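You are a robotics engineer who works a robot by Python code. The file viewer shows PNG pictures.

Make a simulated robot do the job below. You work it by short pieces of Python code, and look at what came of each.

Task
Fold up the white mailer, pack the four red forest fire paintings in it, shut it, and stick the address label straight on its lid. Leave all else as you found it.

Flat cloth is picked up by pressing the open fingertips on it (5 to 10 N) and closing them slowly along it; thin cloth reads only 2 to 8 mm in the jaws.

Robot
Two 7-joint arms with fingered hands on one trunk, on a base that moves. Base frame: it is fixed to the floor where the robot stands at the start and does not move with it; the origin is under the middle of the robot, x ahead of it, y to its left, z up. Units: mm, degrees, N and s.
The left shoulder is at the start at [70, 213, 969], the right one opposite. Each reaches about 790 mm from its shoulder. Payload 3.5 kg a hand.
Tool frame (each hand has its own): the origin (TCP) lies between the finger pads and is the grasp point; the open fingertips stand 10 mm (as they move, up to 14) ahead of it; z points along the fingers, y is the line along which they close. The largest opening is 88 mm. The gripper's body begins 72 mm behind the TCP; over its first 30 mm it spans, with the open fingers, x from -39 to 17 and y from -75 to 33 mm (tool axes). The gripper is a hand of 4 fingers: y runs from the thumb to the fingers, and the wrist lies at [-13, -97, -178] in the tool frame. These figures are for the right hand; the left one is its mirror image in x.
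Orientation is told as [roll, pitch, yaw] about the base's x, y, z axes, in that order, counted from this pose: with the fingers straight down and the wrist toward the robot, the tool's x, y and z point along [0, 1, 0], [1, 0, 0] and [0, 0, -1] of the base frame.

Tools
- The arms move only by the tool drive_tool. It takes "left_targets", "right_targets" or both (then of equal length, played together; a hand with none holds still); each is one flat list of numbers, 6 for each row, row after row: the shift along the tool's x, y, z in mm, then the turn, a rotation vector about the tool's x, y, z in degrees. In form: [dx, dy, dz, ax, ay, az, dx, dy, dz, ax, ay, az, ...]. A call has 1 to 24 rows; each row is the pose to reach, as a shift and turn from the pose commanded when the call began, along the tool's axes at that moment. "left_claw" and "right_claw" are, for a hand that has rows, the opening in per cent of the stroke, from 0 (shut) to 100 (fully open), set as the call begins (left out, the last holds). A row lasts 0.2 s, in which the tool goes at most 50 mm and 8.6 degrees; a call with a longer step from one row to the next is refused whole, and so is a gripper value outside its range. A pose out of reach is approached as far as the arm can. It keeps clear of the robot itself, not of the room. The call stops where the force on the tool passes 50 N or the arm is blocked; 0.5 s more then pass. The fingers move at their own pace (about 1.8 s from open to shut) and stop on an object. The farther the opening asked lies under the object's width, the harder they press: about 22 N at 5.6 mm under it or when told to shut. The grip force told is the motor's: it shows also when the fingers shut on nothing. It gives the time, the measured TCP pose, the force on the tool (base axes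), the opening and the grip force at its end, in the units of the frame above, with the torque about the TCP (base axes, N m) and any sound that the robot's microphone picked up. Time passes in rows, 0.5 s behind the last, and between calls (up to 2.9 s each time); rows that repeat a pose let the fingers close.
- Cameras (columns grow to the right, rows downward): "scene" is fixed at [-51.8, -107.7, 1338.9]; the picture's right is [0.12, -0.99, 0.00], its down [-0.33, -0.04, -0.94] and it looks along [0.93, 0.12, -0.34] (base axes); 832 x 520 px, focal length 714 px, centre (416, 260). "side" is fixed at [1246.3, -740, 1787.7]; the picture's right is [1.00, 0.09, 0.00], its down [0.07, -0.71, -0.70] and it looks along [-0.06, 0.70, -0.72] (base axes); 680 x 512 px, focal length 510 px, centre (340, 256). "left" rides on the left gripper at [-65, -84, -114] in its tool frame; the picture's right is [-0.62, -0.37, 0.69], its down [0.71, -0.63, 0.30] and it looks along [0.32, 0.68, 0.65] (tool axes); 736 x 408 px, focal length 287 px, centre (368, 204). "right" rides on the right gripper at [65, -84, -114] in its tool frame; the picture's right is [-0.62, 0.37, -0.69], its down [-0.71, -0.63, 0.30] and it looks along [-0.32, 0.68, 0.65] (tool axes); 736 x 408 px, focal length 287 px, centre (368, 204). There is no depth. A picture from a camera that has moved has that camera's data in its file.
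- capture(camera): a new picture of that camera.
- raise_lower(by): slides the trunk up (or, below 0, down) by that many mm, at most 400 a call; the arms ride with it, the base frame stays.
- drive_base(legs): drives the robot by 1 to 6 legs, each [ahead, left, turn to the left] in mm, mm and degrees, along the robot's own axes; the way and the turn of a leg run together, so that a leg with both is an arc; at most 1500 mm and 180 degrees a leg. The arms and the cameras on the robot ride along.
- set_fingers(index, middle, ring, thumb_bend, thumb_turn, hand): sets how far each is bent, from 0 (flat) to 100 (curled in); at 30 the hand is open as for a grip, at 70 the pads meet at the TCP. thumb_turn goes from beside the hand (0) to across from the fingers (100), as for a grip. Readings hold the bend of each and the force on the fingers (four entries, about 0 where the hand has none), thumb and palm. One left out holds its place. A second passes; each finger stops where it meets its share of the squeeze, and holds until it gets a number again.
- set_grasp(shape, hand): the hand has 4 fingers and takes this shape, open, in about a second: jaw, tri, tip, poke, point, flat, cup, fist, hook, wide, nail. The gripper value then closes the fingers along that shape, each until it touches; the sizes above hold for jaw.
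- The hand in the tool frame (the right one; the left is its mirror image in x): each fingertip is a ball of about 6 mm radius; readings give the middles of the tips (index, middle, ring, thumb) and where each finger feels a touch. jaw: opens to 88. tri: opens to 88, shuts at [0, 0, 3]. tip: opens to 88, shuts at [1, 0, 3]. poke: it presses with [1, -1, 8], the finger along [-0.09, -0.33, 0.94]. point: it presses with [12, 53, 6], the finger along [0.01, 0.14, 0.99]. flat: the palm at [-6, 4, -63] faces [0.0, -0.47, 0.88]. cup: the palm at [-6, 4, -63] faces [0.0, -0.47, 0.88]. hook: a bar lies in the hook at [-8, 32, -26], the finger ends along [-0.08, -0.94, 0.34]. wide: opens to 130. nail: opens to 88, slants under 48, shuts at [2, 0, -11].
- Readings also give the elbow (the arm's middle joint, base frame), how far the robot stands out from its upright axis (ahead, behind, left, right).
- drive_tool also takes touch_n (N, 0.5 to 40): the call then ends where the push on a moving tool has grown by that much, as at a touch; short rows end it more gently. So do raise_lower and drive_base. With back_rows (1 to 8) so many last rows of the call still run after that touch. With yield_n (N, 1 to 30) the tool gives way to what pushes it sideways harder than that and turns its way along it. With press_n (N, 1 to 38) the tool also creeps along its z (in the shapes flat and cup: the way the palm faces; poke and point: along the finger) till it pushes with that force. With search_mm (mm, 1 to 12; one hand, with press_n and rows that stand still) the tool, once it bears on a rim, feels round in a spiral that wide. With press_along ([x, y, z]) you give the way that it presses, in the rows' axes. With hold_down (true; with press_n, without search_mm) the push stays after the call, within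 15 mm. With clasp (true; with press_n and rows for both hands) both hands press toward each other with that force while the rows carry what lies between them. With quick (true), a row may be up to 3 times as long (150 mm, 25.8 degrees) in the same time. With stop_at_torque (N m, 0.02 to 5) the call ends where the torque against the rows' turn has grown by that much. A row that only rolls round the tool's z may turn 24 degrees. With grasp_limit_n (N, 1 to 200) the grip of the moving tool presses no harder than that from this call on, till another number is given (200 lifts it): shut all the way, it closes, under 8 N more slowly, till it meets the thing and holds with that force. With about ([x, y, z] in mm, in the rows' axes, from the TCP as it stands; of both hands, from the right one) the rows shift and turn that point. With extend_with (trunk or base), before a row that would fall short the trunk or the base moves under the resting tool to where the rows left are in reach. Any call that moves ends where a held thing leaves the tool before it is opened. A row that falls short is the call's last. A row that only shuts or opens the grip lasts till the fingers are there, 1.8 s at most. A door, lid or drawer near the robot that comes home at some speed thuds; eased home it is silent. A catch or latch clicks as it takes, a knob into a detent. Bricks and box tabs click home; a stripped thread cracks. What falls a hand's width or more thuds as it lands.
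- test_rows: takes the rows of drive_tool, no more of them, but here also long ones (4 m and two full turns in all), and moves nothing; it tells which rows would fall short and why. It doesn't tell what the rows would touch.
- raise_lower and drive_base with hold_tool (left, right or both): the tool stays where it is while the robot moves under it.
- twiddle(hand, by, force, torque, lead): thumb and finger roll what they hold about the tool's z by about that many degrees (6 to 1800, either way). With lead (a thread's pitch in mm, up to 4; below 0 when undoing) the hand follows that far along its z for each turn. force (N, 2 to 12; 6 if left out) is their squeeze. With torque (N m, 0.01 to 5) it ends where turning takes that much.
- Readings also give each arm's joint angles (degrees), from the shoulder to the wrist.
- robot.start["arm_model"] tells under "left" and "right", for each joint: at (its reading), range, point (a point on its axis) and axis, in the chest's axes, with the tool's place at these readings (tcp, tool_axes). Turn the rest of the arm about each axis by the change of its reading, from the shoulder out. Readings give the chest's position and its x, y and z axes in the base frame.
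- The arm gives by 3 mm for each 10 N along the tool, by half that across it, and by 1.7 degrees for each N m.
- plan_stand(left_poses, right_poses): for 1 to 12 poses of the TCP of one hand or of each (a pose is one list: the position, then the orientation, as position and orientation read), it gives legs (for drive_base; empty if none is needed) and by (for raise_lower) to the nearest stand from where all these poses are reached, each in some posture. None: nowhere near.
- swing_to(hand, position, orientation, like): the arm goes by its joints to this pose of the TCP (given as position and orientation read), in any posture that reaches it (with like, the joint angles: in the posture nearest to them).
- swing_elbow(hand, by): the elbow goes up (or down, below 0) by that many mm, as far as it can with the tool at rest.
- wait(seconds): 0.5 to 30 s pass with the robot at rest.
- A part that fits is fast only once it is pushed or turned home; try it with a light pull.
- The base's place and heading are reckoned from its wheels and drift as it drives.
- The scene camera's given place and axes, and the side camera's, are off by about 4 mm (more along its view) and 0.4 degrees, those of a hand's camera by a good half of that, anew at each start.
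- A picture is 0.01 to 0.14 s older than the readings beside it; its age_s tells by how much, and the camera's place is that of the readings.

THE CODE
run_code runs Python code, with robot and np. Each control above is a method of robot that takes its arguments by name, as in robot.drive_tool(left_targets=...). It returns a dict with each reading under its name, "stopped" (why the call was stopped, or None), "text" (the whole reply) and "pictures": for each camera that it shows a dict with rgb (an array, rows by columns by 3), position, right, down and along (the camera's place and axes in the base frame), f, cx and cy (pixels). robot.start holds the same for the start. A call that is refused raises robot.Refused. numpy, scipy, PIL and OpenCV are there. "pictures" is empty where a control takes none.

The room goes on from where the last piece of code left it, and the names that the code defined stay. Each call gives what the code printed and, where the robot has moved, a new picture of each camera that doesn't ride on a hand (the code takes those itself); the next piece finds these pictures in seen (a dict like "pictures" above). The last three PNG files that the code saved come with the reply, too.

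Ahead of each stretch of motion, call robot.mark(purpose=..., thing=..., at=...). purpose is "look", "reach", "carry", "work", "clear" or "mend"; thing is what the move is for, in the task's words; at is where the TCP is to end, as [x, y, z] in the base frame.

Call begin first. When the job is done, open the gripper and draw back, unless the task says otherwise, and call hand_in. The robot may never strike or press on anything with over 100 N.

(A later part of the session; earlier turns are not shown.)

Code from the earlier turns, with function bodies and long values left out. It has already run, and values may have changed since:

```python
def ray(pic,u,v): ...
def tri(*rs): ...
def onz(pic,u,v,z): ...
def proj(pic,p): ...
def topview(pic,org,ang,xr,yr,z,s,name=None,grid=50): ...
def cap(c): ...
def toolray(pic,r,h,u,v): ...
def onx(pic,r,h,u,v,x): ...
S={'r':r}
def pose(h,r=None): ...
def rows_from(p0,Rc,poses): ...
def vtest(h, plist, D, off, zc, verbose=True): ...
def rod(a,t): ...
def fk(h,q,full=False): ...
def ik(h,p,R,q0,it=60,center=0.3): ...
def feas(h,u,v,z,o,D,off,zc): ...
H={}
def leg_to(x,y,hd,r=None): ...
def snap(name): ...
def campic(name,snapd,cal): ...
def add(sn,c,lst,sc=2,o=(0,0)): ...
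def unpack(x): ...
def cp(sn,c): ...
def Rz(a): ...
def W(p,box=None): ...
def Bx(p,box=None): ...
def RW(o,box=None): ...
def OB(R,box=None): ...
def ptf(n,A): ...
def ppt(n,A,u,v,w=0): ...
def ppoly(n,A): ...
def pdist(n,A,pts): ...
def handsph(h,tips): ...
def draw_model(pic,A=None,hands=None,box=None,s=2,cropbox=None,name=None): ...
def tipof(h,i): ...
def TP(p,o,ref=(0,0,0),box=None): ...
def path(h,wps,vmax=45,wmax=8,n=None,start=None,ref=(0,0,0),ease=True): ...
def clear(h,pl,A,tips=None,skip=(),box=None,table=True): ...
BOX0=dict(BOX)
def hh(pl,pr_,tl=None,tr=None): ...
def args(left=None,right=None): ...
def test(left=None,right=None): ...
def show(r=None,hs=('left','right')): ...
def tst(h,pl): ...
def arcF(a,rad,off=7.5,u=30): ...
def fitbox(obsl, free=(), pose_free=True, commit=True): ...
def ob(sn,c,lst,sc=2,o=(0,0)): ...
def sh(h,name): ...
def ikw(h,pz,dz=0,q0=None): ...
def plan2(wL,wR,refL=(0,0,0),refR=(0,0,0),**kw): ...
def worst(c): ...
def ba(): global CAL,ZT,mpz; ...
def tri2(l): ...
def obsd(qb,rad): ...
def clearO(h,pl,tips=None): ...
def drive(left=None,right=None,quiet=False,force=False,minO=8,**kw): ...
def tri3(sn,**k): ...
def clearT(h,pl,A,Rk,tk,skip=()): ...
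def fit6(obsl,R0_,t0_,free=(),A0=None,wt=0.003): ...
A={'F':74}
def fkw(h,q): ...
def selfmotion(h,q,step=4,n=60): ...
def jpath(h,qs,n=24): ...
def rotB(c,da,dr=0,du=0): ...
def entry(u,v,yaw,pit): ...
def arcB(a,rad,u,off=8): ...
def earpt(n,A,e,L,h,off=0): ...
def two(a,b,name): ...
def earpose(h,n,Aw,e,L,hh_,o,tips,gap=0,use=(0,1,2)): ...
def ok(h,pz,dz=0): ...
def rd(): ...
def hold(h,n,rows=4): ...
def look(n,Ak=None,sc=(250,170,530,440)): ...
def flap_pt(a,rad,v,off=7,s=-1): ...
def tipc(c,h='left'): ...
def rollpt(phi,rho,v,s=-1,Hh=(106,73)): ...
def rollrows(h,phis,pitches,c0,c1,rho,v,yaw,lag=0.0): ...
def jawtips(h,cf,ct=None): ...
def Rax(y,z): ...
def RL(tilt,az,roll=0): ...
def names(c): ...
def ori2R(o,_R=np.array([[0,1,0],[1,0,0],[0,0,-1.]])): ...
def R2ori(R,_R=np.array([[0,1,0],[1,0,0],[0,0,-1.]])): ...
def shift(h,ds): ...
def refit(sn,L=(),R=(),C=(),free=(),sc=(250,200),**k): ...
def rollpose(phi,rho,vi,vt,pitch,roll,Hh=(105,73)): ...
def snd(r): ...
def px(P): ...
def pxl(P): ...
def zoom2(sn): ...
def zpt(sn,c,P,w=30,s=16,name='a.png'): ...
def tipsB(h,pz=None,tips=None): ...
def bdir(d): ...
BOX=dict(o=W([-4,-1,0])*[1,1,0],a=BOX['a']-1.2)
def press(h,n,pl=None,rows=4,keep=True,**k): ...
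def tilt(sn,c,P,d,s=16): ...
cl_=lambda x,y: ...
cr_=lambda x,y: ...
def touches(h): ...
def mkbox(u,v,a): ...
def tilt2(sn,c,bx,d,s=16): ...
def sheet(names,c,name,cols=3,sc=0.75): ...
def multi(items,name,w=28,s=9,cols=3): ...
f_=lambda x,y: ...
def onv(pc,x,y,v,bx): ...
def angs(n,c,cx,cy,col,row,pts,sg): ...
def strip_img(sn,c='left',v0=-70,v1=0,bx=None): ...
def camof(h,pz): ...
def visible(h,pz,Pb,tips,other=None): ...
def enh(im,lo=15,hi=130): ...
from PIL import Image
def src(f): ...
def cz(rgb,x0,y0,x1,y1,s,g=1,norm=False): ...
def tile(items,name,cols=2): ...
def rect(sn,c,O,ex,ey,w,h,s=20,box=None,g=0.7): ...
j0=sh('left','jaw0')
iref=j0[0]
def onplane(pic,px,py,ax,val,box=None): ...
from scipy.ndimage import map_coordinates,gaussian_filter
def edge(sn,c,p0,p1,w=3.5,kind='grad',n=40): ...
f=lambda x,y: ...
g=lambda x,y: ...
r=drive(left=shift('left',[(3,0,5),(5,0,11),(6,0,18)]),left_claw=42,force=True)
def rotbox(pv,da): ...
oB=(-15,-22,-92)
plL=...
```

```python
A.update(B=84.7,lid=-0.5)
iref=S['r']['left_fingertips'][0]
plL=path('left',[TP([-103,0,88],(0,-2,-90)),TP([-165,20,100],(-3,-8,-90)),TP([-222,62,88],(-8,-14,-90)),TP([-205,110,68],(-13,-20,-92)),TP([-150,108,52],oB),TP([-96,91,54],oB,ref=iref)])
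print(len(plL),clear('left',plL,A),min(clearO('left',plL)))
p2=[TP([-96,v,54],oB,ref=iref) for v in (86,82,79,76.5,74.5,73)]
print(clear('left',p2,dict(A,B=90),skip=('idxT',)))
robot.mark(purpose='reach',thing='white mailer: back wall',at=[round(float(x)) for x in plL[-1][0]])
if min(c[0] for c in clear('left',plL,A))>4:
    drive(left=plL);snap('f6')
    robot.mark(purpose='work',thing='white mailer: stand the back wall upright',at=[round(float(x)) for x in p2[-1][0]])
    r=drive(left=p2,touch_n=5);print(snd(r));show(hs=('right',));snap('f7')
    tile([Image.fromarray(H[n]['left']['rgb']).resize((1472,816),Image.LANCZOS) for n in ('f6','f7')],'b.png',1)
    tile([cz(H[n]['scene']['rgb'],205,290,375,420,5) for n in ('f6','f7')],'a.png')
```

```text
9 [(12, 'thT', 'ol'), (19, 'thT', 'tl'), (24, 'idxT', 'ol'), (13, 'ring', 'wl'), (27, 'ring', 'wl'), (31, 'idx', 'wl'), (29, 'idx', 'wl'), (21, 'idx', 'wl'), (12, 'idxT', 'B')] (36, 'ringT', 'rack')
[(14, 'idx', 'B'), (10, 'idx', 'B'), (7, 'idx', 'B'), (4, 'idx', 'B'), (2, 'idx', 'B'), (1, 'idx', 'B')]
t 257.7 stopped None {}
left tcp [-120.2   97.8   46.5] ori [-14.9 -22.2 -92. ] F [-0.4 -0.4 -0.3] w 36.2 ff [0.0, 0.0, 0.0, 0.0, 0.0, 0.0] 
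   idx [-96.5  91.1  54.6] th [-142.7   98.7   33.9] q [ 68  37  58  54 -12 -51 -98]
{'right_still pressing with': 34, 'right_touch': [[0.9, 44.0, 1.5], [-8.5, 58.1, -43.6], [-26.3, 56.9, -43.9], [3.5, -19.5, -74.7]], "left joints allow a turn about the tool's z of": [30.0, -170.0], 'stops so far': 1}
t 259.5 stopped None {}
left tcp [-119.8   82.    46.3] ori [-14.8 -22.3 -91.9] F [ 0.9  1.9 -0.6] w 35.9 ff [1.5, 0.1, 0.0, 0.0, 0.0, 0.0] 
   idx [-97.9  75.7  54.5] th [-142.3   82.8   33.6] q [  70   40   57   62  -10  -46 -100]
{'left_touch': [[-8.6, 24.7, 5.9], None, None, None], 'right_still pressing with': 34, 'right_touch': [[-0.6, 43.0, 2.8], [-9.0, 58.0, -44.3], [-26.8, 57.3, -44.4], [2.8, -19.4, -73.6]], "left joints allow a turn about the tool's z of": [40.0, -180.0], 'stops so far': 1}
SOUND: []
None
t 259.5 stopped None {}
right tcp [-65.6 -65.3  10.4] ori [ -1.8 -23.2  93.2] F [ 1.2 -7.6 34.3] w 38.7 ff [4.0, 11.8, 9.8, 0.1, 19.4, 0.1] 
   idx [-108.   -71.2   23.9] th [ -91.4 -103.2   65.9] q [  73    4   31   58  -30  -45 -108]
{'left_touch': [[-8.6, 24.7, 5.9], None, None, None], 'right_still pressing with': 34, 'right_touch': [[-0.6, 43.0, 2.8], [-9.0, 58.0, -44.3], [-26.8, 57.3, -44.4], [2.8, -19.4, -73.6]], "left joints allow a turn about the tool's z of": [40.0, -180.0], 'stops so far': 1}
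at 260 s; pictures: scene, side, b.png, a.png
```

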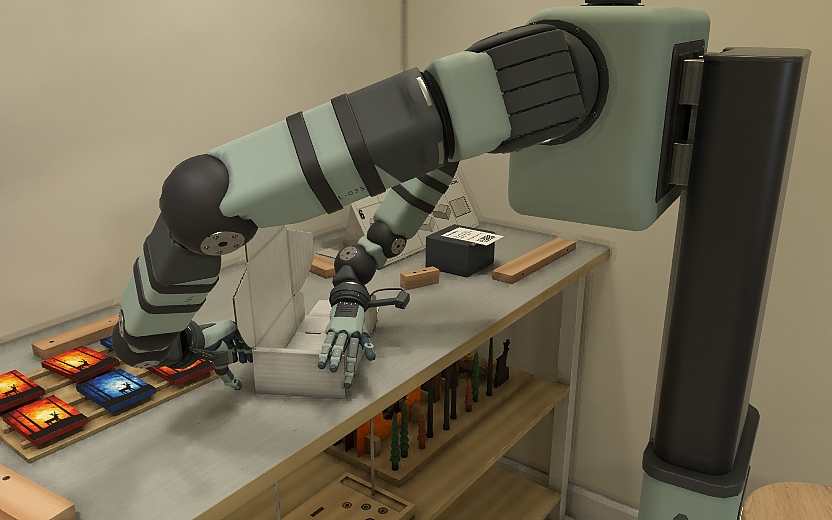

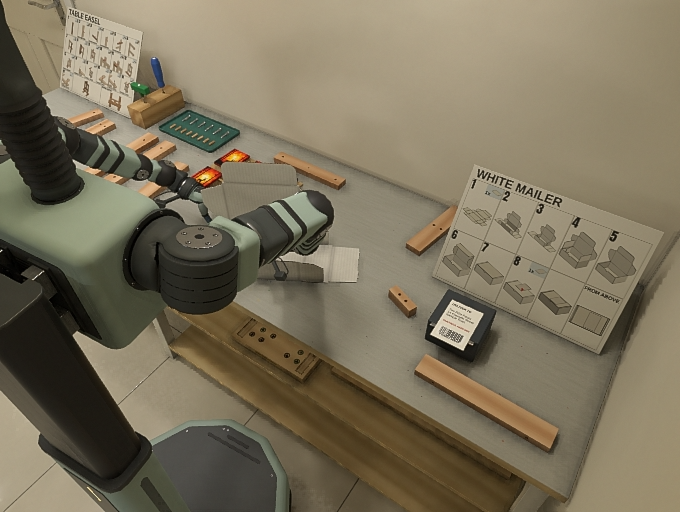

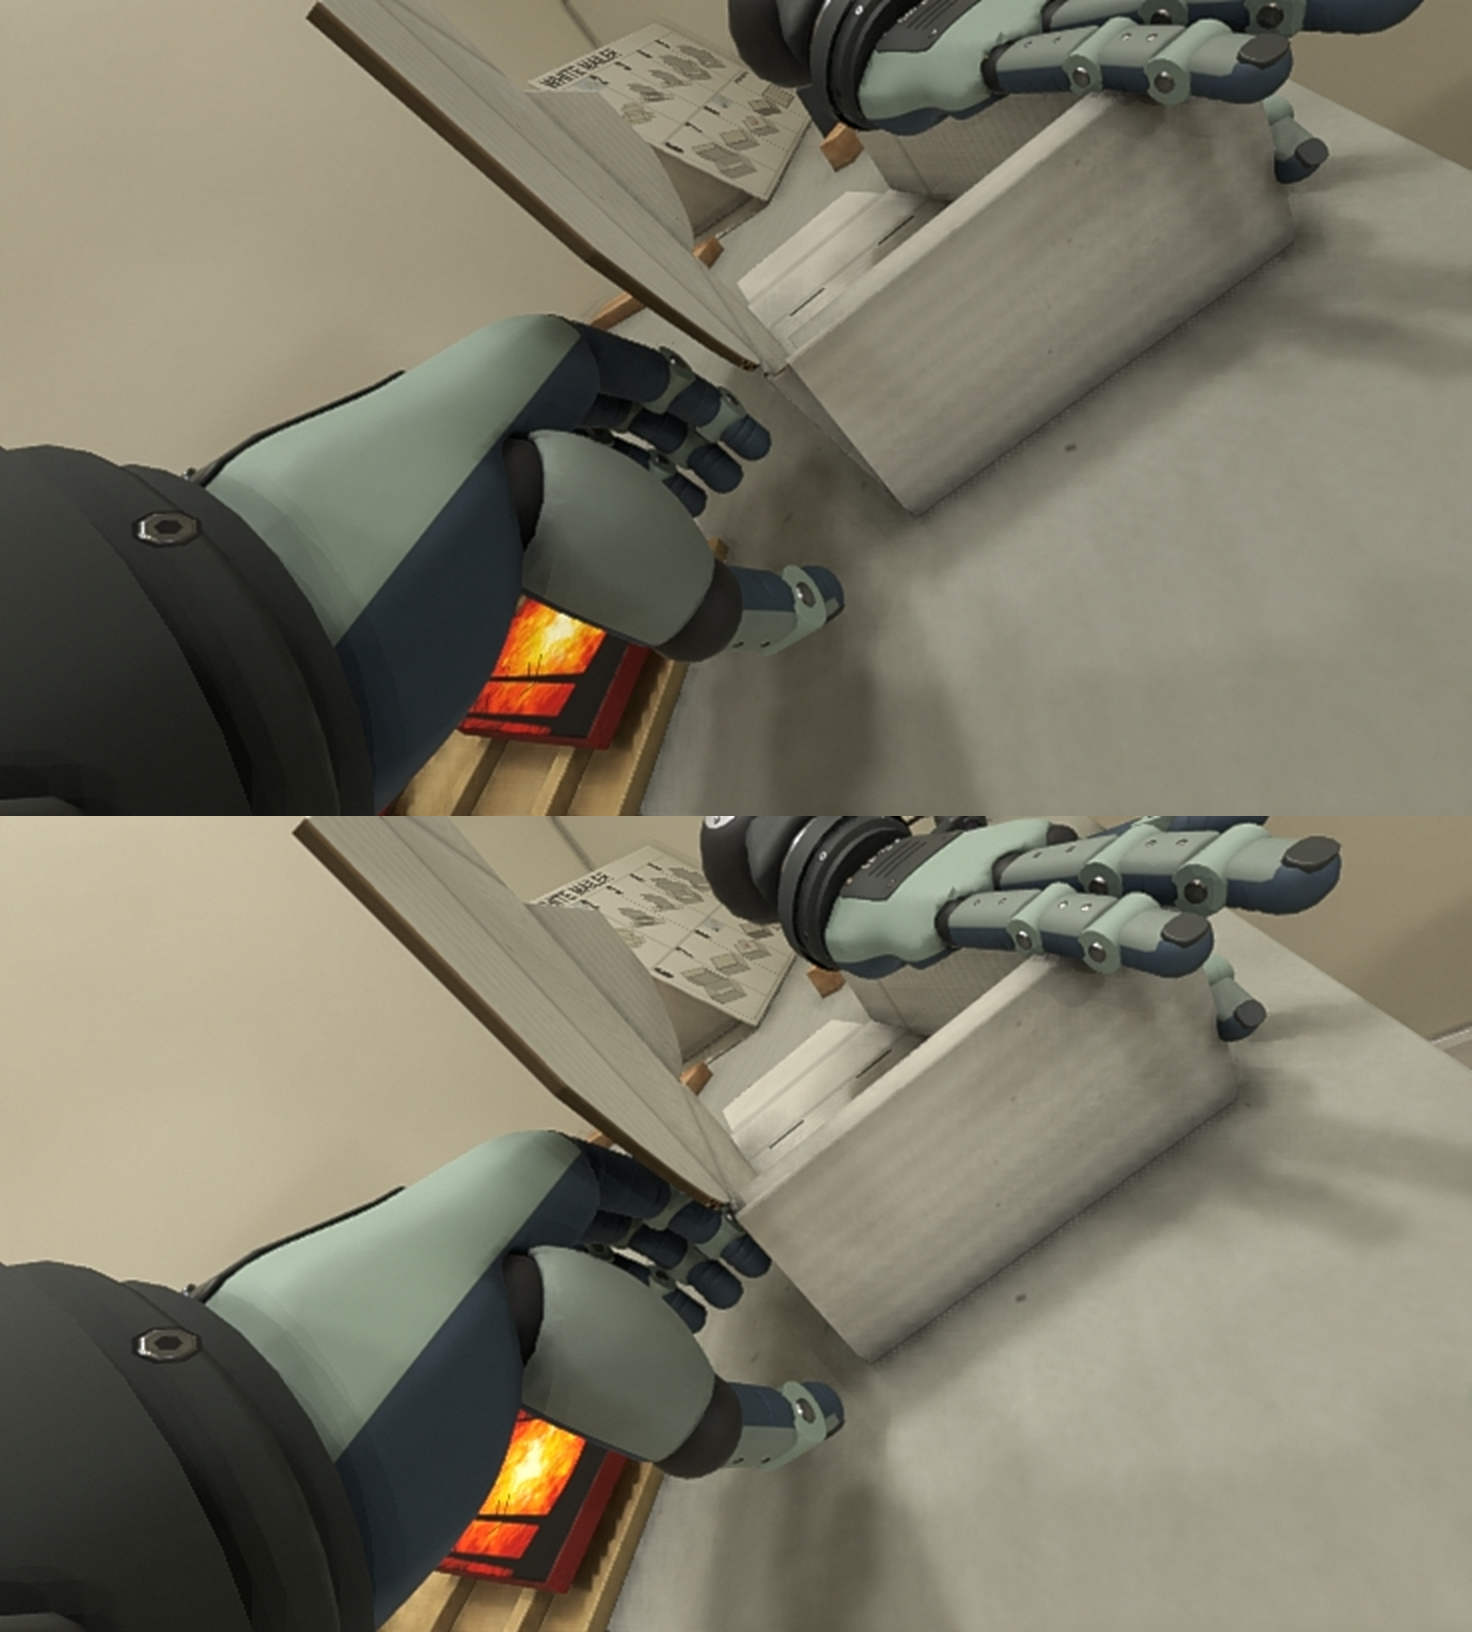

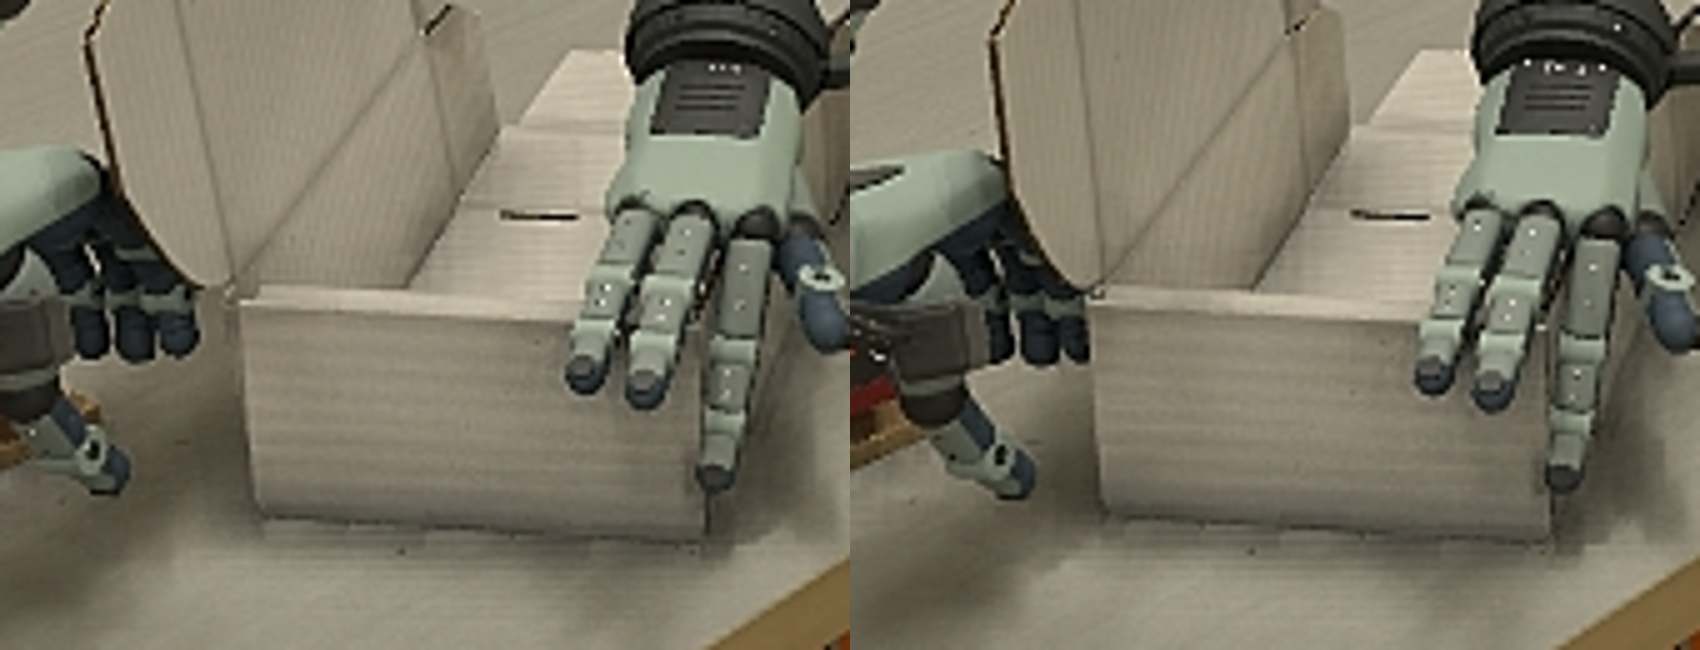

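```python
tile([cz(H['f6']['left']['rgb'],365,150,435,210,12,0.8,True),cz(H['f7']['left']['rgb'],345,165,415,225,12,0.8,True),cz(H['f6']['left']['rgb'],520,20,590,80,12,0.8,True),cz(H['f7']['left']['rgb'],490,50,560,110,12,0.8,True)],'a.png')
for n in ('f6','f7'):print(Bx(cp(n,'left')['position']).round(1))
pic=cp('f7','left')
for nm,(x,y) in dict(PIP=(1023,940-816),DIP=(1098,952-816)).items():
    print(nm,onplane(pic,x/2,y/2,1,-31).round(1))
for sn,pts in (('f6',dict(outer=(930,275),inner=(920,245))),('f7',dict(outer=(880,1105-816),inner=(870,1075-816)))):
    pass
tile([rect(n,'left',[-125,-20,72],[0,1,0],[1,0,0],95,35,14) for n in ('f6','f7')],'b.png',1)
```

```text
[-249.7   68.6  133.8]
[-249.7   52.8  133.7]
PIP [-104.5  -31.    79.8]
DIP [-127.4  -31.    75.1]
at 260 s; pictures: a.png, b.png
```

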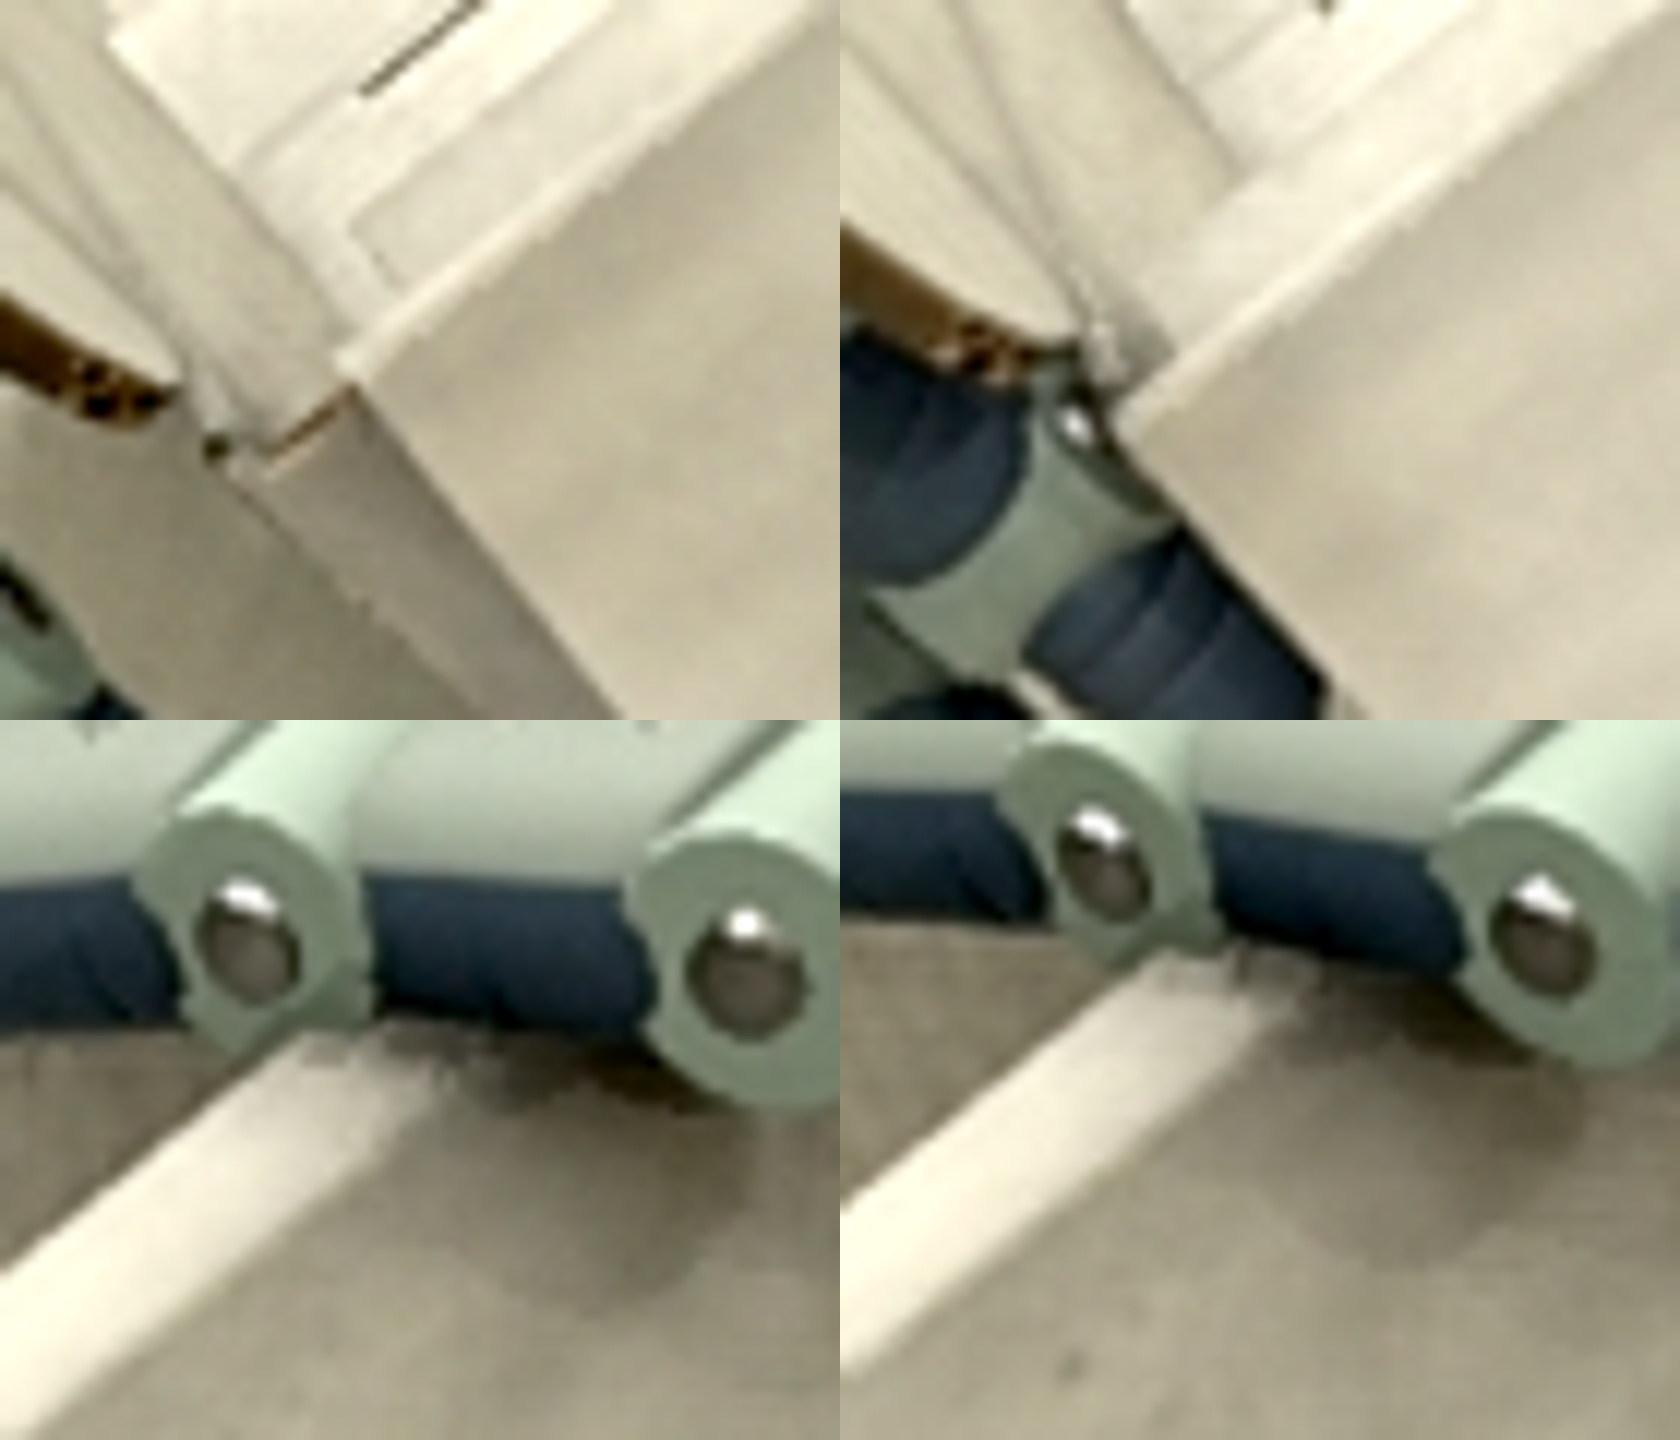

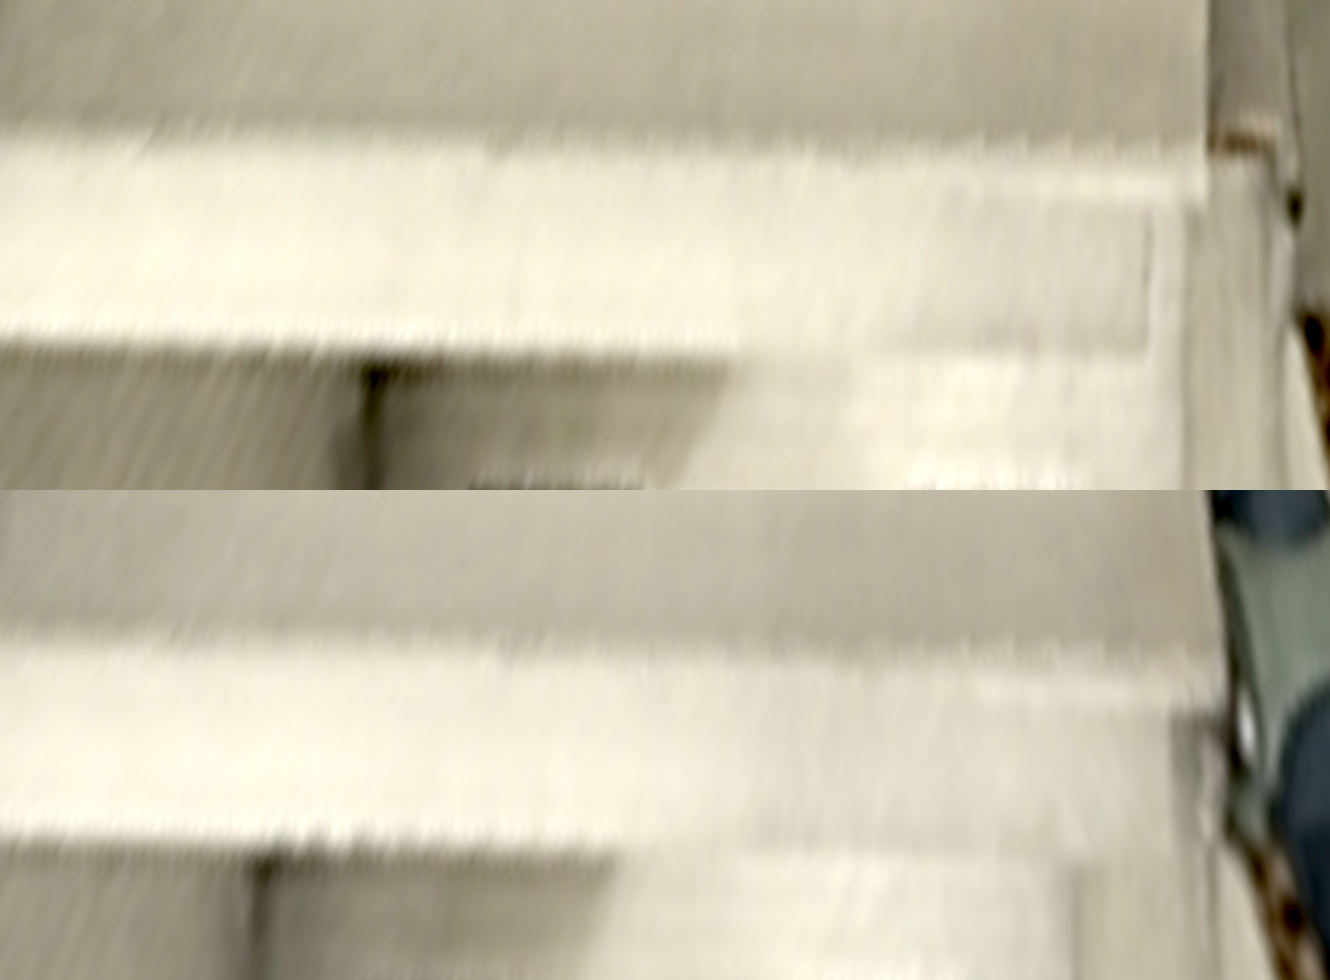

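```python
A.update(B=89.5)
o=ob('f7','left',[('ol',-109,68,872,1365-816),('ol',-109,-68,1240,1090-816),('ol',-179,68,737,1215-816),('wl',-158,238,300,827-816),('wl',-158,194,560,1090-816)],2)\
 +ob('f7','scene',[('ol',-179,68,1092-850,300),('ol',-109,68,1108-850,517),('ol',-109,-68,1552-850,540),('ir',250.5,61,1421-850,52),('wl',-158,238,994-850,42),('wl',-158,194,1010-850,190)],5,(205,290))
fitbox(o,free=('B','ol','wl'))
draw_model(cp('f7','scene'),A,s=8,cropbox=(205,290,375,420),name='a.png')
two(draw_model(cp('f7','left'),A,s=2),draw_model(cp('f7','right'),A,s=2),'b.png')
show()
```

```text
box in BOX0 [-147.2   45.8    0. ] 25.82 {'B': np.float64(89.2), 'ol': np.float64(90.1), 'wl': np.float64(-1.4)} res [-1.2 -1.   0.2  0.4  0.6 -0.2 -0.3 -0.3  1.   1.  -0.4 -0.6 -0.2 -1.7  0.1 -0.8 -0.1  0.2 -0.3  0.  -0.2  0.1]
t 259.5 stopped None {}
left tcp [-122.5   81.1   46.3] ori [-14.8 -22.3 -91.2] F [ 0.9  1.9 -0.6] w 35.9 ff [1.5, 0.1, 0.0, 0.0, 0.0, 0.0] 
   idx [-100.4   75.1   54.5] th [-145.    81.6   33.6] q [  70   40   57   62  -10  -46 -100]
right tcp [-66.3 -65.5  10.4] ori [ -1.8 -23.2  93.9] F [ 1.3 -7.6 34.3] w 38.7 ff [4.0, 11.8, 9.8, 0.1, 19.4, 0.1] 
   idx [-108.6  -72.    23.9] th [ -91.5 -103.7   65.9] q [  73    4   31   58  -30  -45 -108]
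{'left_touch': [[-8.6, 24.7, 5.9], None, None, None], 'right_still pressing with': 34, 'right_touch': [[-0.6, 43.0, 2.8], [-9.0, 58.0, -44.3], [-26.8, 57.3, -44.4], [2.8, -19.4, -73.6]], "left joints allow a turn about the tool's z of": [40.0, -180.0], 'stops so far': 1}
at 260 s; pictures: a.png, b.png
```

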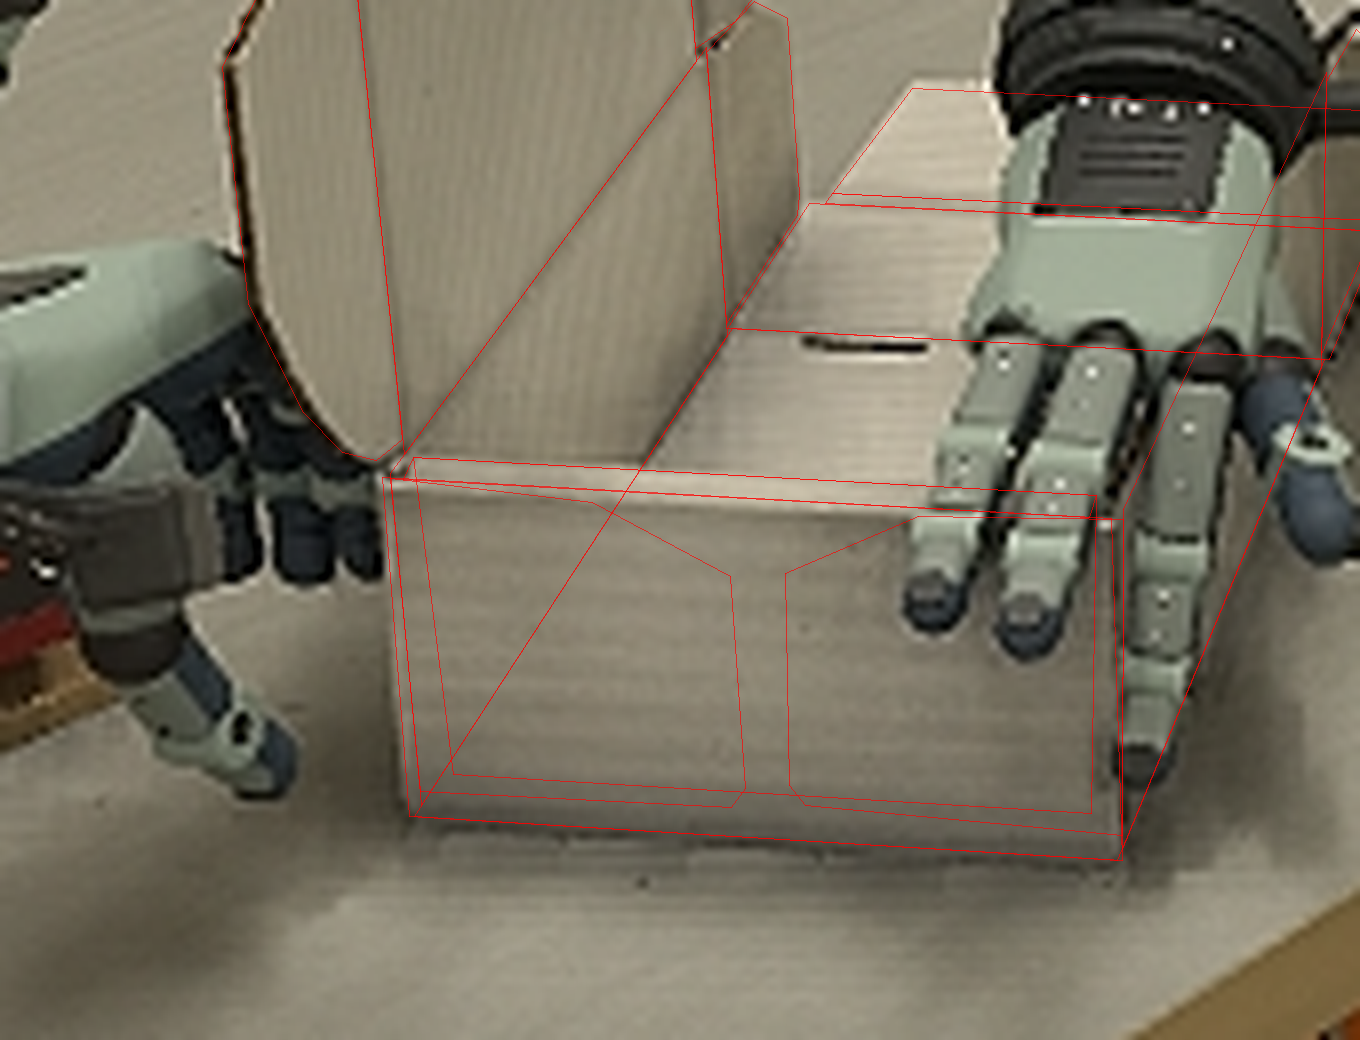

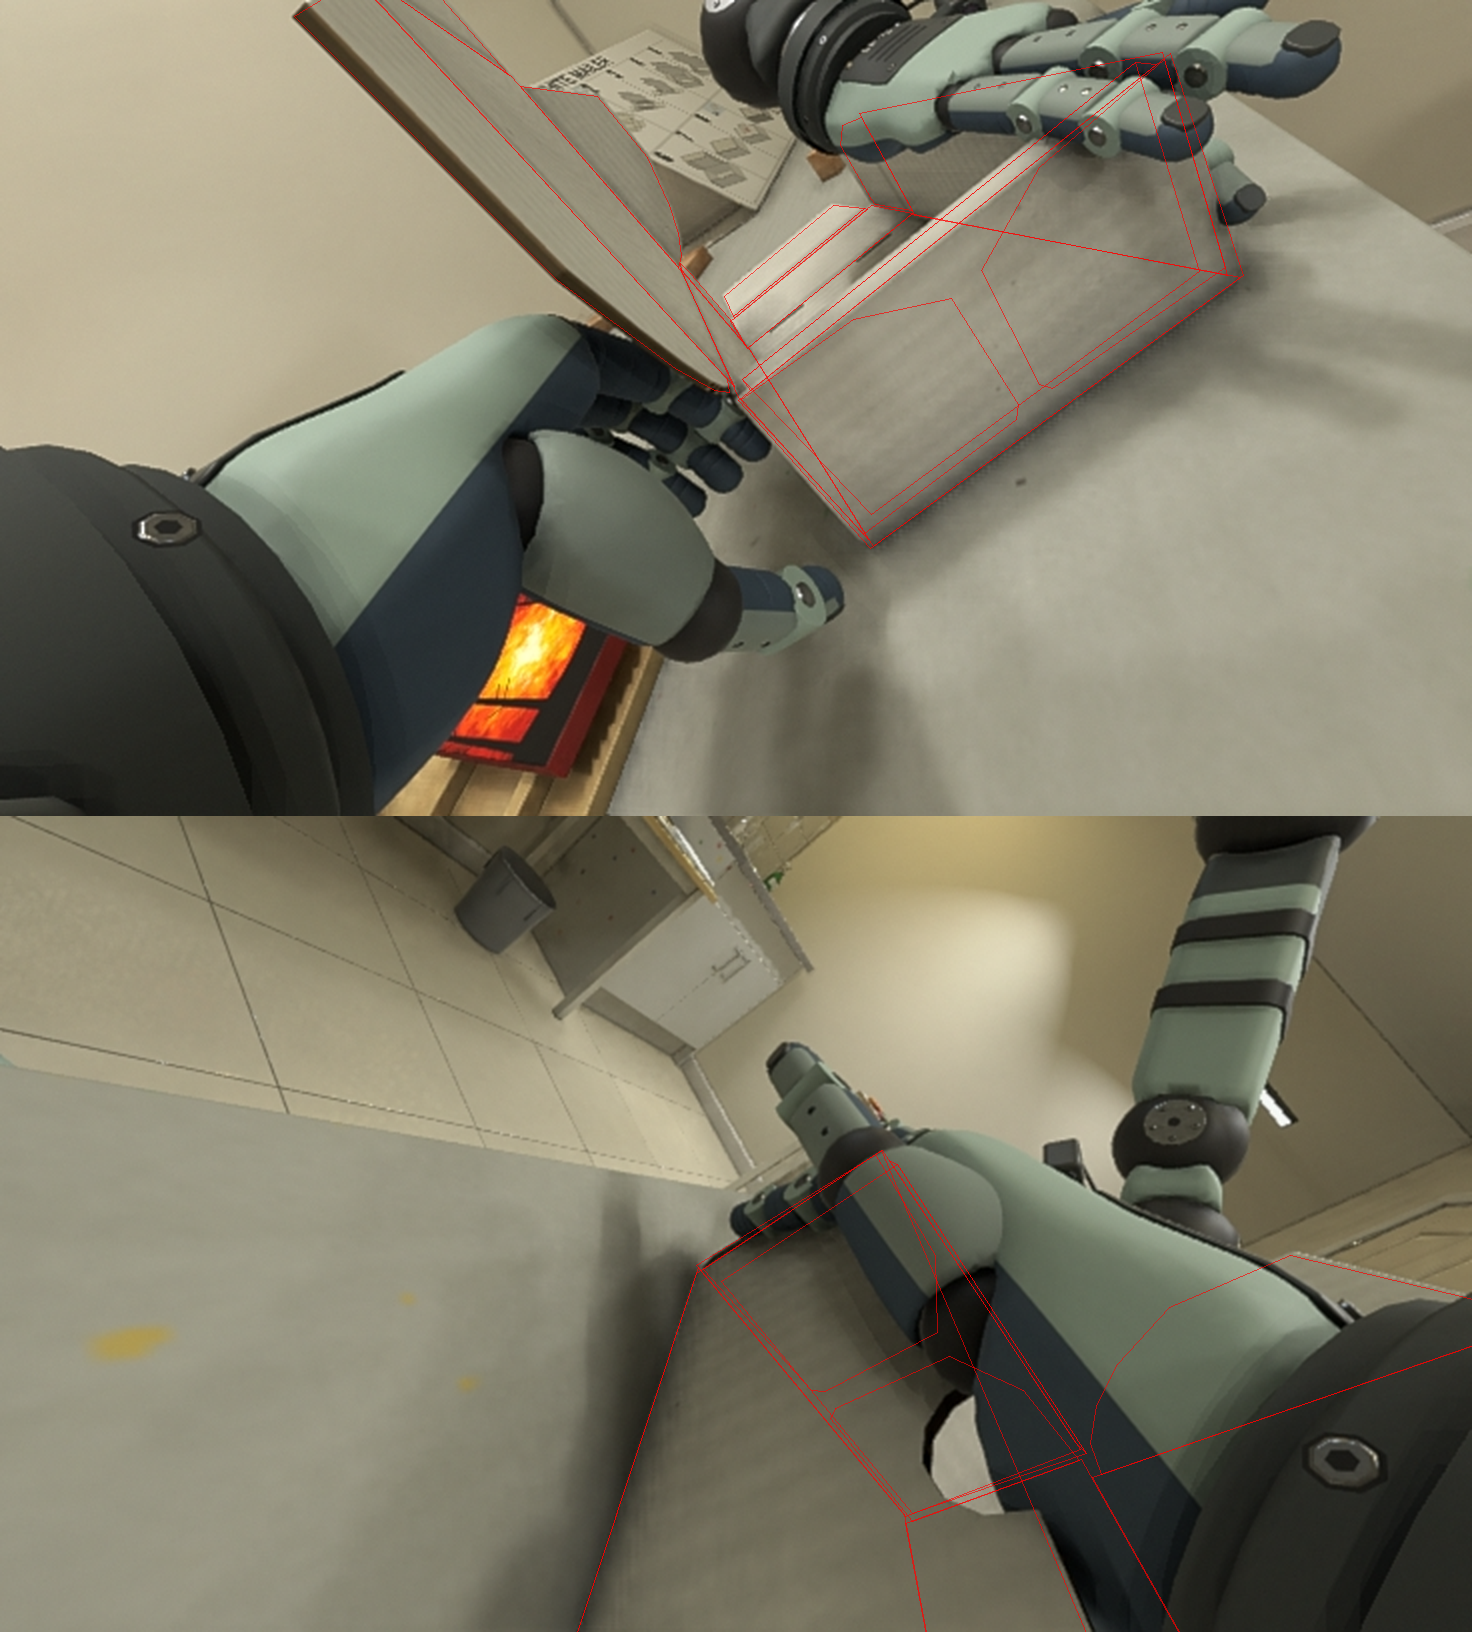

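```python
A.update(B=85)
oP=(0,-9,-90)
plL=path('left',[TP([-150,106,52],oB),TP([-205,108,68],(-13,-20,-92)),TP([-222,62,88],(-8,-14,-90)),TP([-168,20,100],(-3,-10,-90)),TP([-108,8,92],oP),TP([-105,8,55],oP),TP([-105,8,24],oP)])
print(len(plL),clear('left',plL,A),min(clearO('left',plL)),min(hh(plL,[pose('right')])))
p2=[TP([-105,8,z],oP) for z in (20,17,14,11,8,6)]
print(hh(p2,[pose('right')]))
robot.mark(purpose='reach',thing='white mailer: left wall',at=[round(float(x)) for x in plL[-1][0]])
drive(left=plL);snap('f8')
robot.mark(purpose='work',thing='white mailer: press the left wall down so that its tabs go in the slots',at=[round(float(x)) for x in p2[-2][0]])
r=drive(left=p2,touch_n=14);print(snd(r));show(hs=('right',));snap('f9')
tile([cz(H[n]['left']['rgb'],285,105,405,245,6,0.7,True) for n in ('f8','f9')],'a.png',2)
```

```text
9 [(16, 'idx', 'wl'), (26, 'idx', 'wl'), (31, 'idx', 'wl'), (27, 'ring', 'wl'), (15, 'ring', 'wl'), (25, 'midT', 'tl'), (20, 'thT', 'ol'), (14, 'thT', 'ol'), (9, 'palm', 'il')] (42, 'ringT', 'rack') (29, 'idx', 'palm')
[(30, 'idx', 'ring'), (30, 'idx', 'ring'), (30, 'th', 'ringT'), (29, 'th', 'ringT'), (29, 'th', 'ringT'), (29, 'th', 'ringT')]
t 261.8 stopped None {}
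left tcp [-105.5    4.9   23.5] ori [ -0.1  -8.8 -90.1] F [ 0.7  0.  -0.3] w 36.5 ff [0.4, 0.5, 0.1, 0.1, 0.0, 0.0] 
   idx [-80.6   0.2  23.2] th [-130.3    5.8   16.6] q [  81   41   43   96   -6   -2 -108]
{'left_touch': [[-5.3, 19.6, 4.3], [8.3, 19.6, 3.9], None, None], 'right_still pressing with': 34, 'right_touch': [[0.0, 44.6, 2.1], [-9.6, 58.7, -44.3], [-26.8, 56.9, -44.3], [3.2, -19.5, -74.0]], "left joints allow a turn about the tool's z of": [140.0, -150.0], 'stops so far': 1}
t 263.7 stopped stopped in row 6 (left hand): the force on the tool changed by as much as was asked; the commanded pose now lies on the row's line, as far along as the tool got {}
left tcp [-103.8    9.4   14.3] ori [  0.   -8.8 -90.1] F [ 0.4 -0.2  1.6] w 37.4 ff [0.3, 0.2, 0.1, 0.1, 2.6, 0.0] 
   idx [-80.1   4.5  14.8] th [-127.8    9.5    7.7] q [  80   40   43   93   -7   -3 -108]
{'left_touch': [None, None, None, [-3.5, -28.1, 10.1]], 'right_still pressing with': 34, 'right_touch': [[-0.5, 43.3, 1.8], [-9.4, 58.4, -45.1], [-27.5, 56.8, -44.0], [1.6, -18.8, -74.2]], "left joints allow a turn about the tool's z of": [140.0, -160.0], 'stops so far': 1, 'stopped in row 6 (left hand)': "the force on the tool changed by as much as was asked; the commanded pose now lies on the row's line, as far along as the tool got"}
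SOUND: []
None
t 263.7 stopped stopped in row 6 (left hand): the force on the tool changed by as much as was asked; the commanded pose now lies on the row's line, as far along as the tool got {}
right tcp [-68.  -65.6  10.5] ori [ -2.  -23.2  93.4] F [-0.9 -6.6 35.3] w 38.7 ff [4.5, 13.2, 10.6, 0.0, 13.4, 0.2] 
   idx [-110.   -71.    23.8] th [ -93.6 -103.7   65.9] q [  73    4   31   59  -30  -44 -108]
{'left_touch': [None, None, None, [-3.5, -28.1, 10.1]], 'right_still pressing with': 34, 'right_touch': [[-0.5, 43.3, 1.8], [-9.4, 58.4, -45.1], [-27.5, 56.8, -44.0], [1.6, -18.8, -74.2]], "left joints allow a turn about the tool's z of": [140.0, -160.0], 'stops so far': 1, 'stopped in row 6 (left hand)': "the force on the tool changed by as much as was asked; the commanded pose now lies on the row's line, as far along as the tool got"}
at 264 s; pictures: scene, side, a.png
```

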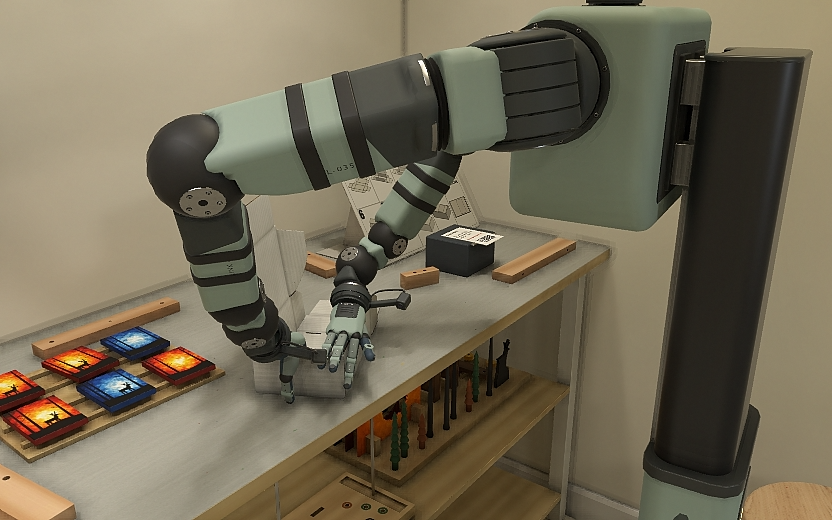

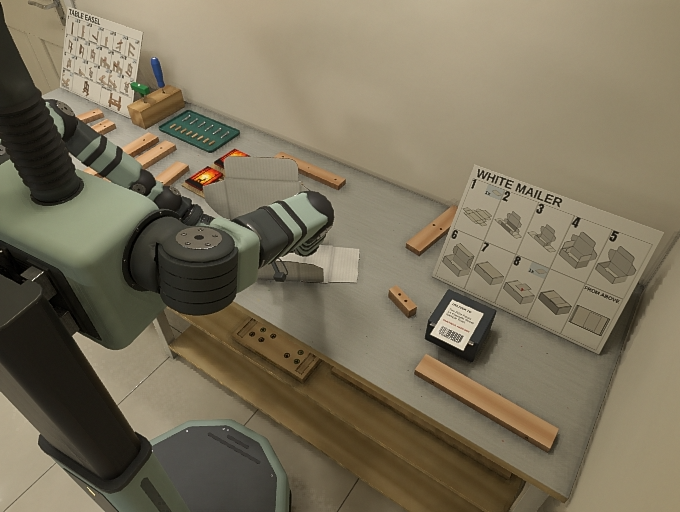

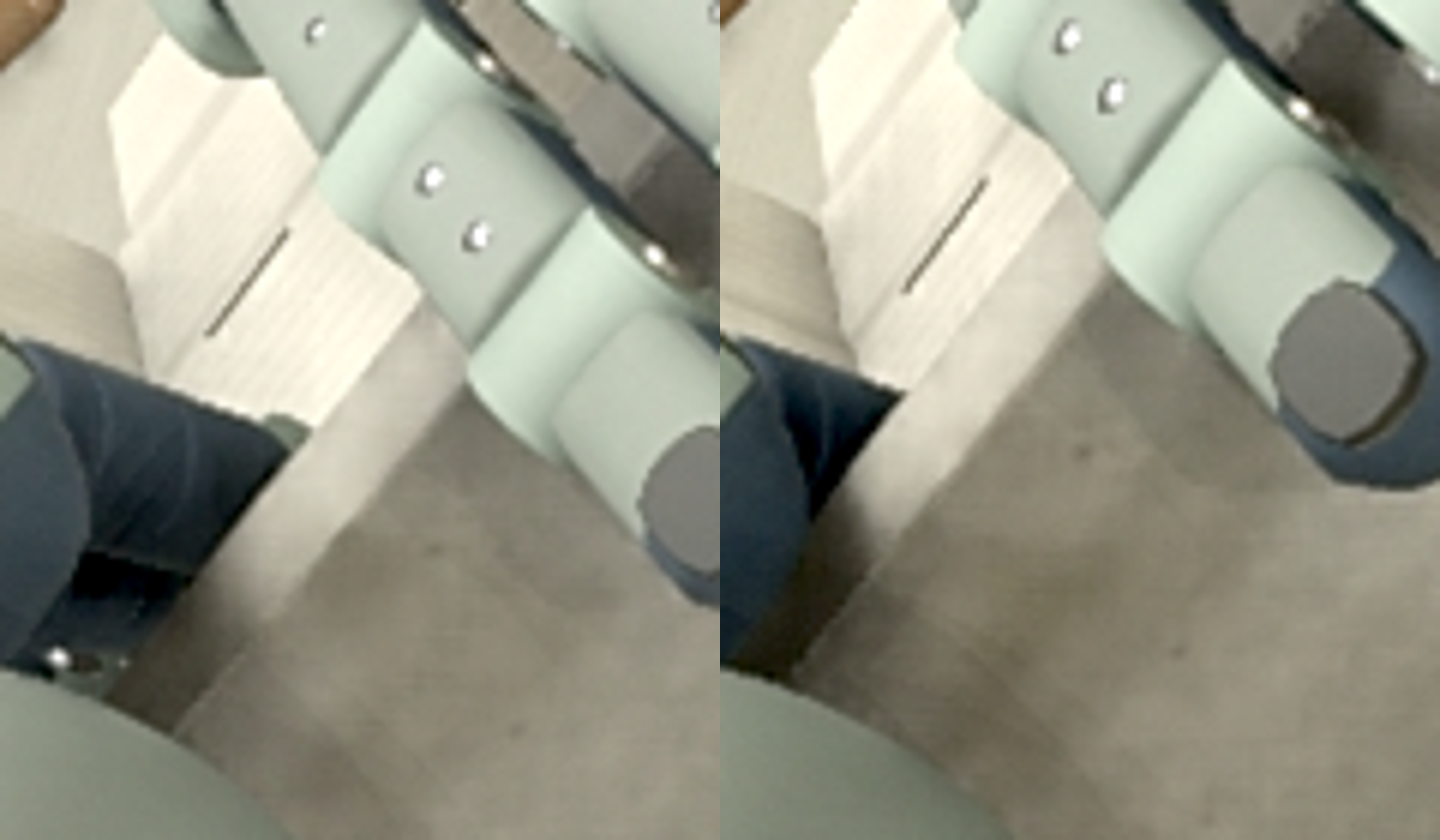

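```python
pl=shift('left',[(-1,0,1.5),(-2,0,1.5)])
r=drive(left=pl+[pl[-1]]*3,left_claw=0,grasp_limit_n=12,force=True);print(snd(r))
r=press('left',30,rows=6,keep=True);show();print(snd(r));snap('f10')
tile([cz(H[n]['left']['rgb'],285,105,405,245,6,0.7,True) for n in ('f9','f10')],'a.png',2)
```

```text
t 265.2 stopped None {}
left tcp [-106.6    7.3   14.4] ori [  0.   -8.9 -90.1] F [0.  1.5 0.1] w 20.1 ff [0.5, 0.0, 0.5, 0.1, 0.0, 0.0] 
   idx [-86.3   1.4  14.3] th [-116.2    7.5    9.9] q [  80   40   43   94   -7   -3 -108]
{'left_mean force': [1.16, 0.13, 0.16], 'left_touch': [[-5.1, 15.1, 3.4], None, [23.0, 15.0, 0.5], None], 'right_mean force': [-1.86, -5.93, 33.99], 'right_still pressing with': 34, 'right_touch': [[-1.3, 42.5, 2.4], [-9.1, 58.1, -44.8], [-27.3, 57.0, -43.7], [3.0, -18.5, -74.1]], "left joints allow a turn about the tool's z of": [140.0, -160.0], 'stops so far': 1}
SOUND: []
None
t 266.7 stopped None {}
left tcp [-106.8    8.5    9.3] ori [  0.1  -9.3 -90.3] F [-9.4 -1.  28.9] w 19.5 ff [6.3, 1.1, 2.4, 0.0, 32.5, 2.7] 
   idx [-87.4   3.    9.4] th [-113.4    7.     7.1] q [  78   39   43   92   -9   -4 -108]
right tcp [-68.2 -65.8  10.7] ori [ -1.9 -23.4  93.2] F [-0.1 -5.4 31.6] w 38.8 ff [3.2, 13.2, 10.9, 0.1, 9.8, 0.0] 
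   idx [-110.2  -71.1   24.1] th [ -93.2 -103.4   64.9] q [  72    4   31   58  -30  -44 -107]
{'left_mean force': [-6.11, 0.23, 21.16], 'left_still pressing with': 30, 'left_touch': [[-4.6, 15.2, 2.0], [8.2, 15.8, 2.9], [23.3, 15.5, 0.7], [-2.1, -5.3, 6.0]], 'right_mean force': [0.12, -4.23, 32.66], 'right_still pressing with': 34, 'right_touch': [[-0.3, 42.4, 1.9], [-9.0, 57.5, -44.6], [-26.9, 56.5, -44.4], [1.6, -19.0, -73.7]], "left joints allow a turn about the tool's z of": [140.0, -180.0], 'stops so far': 1}
SOUND: []
None
at 267 s; pictures: scene, side, a.png
```

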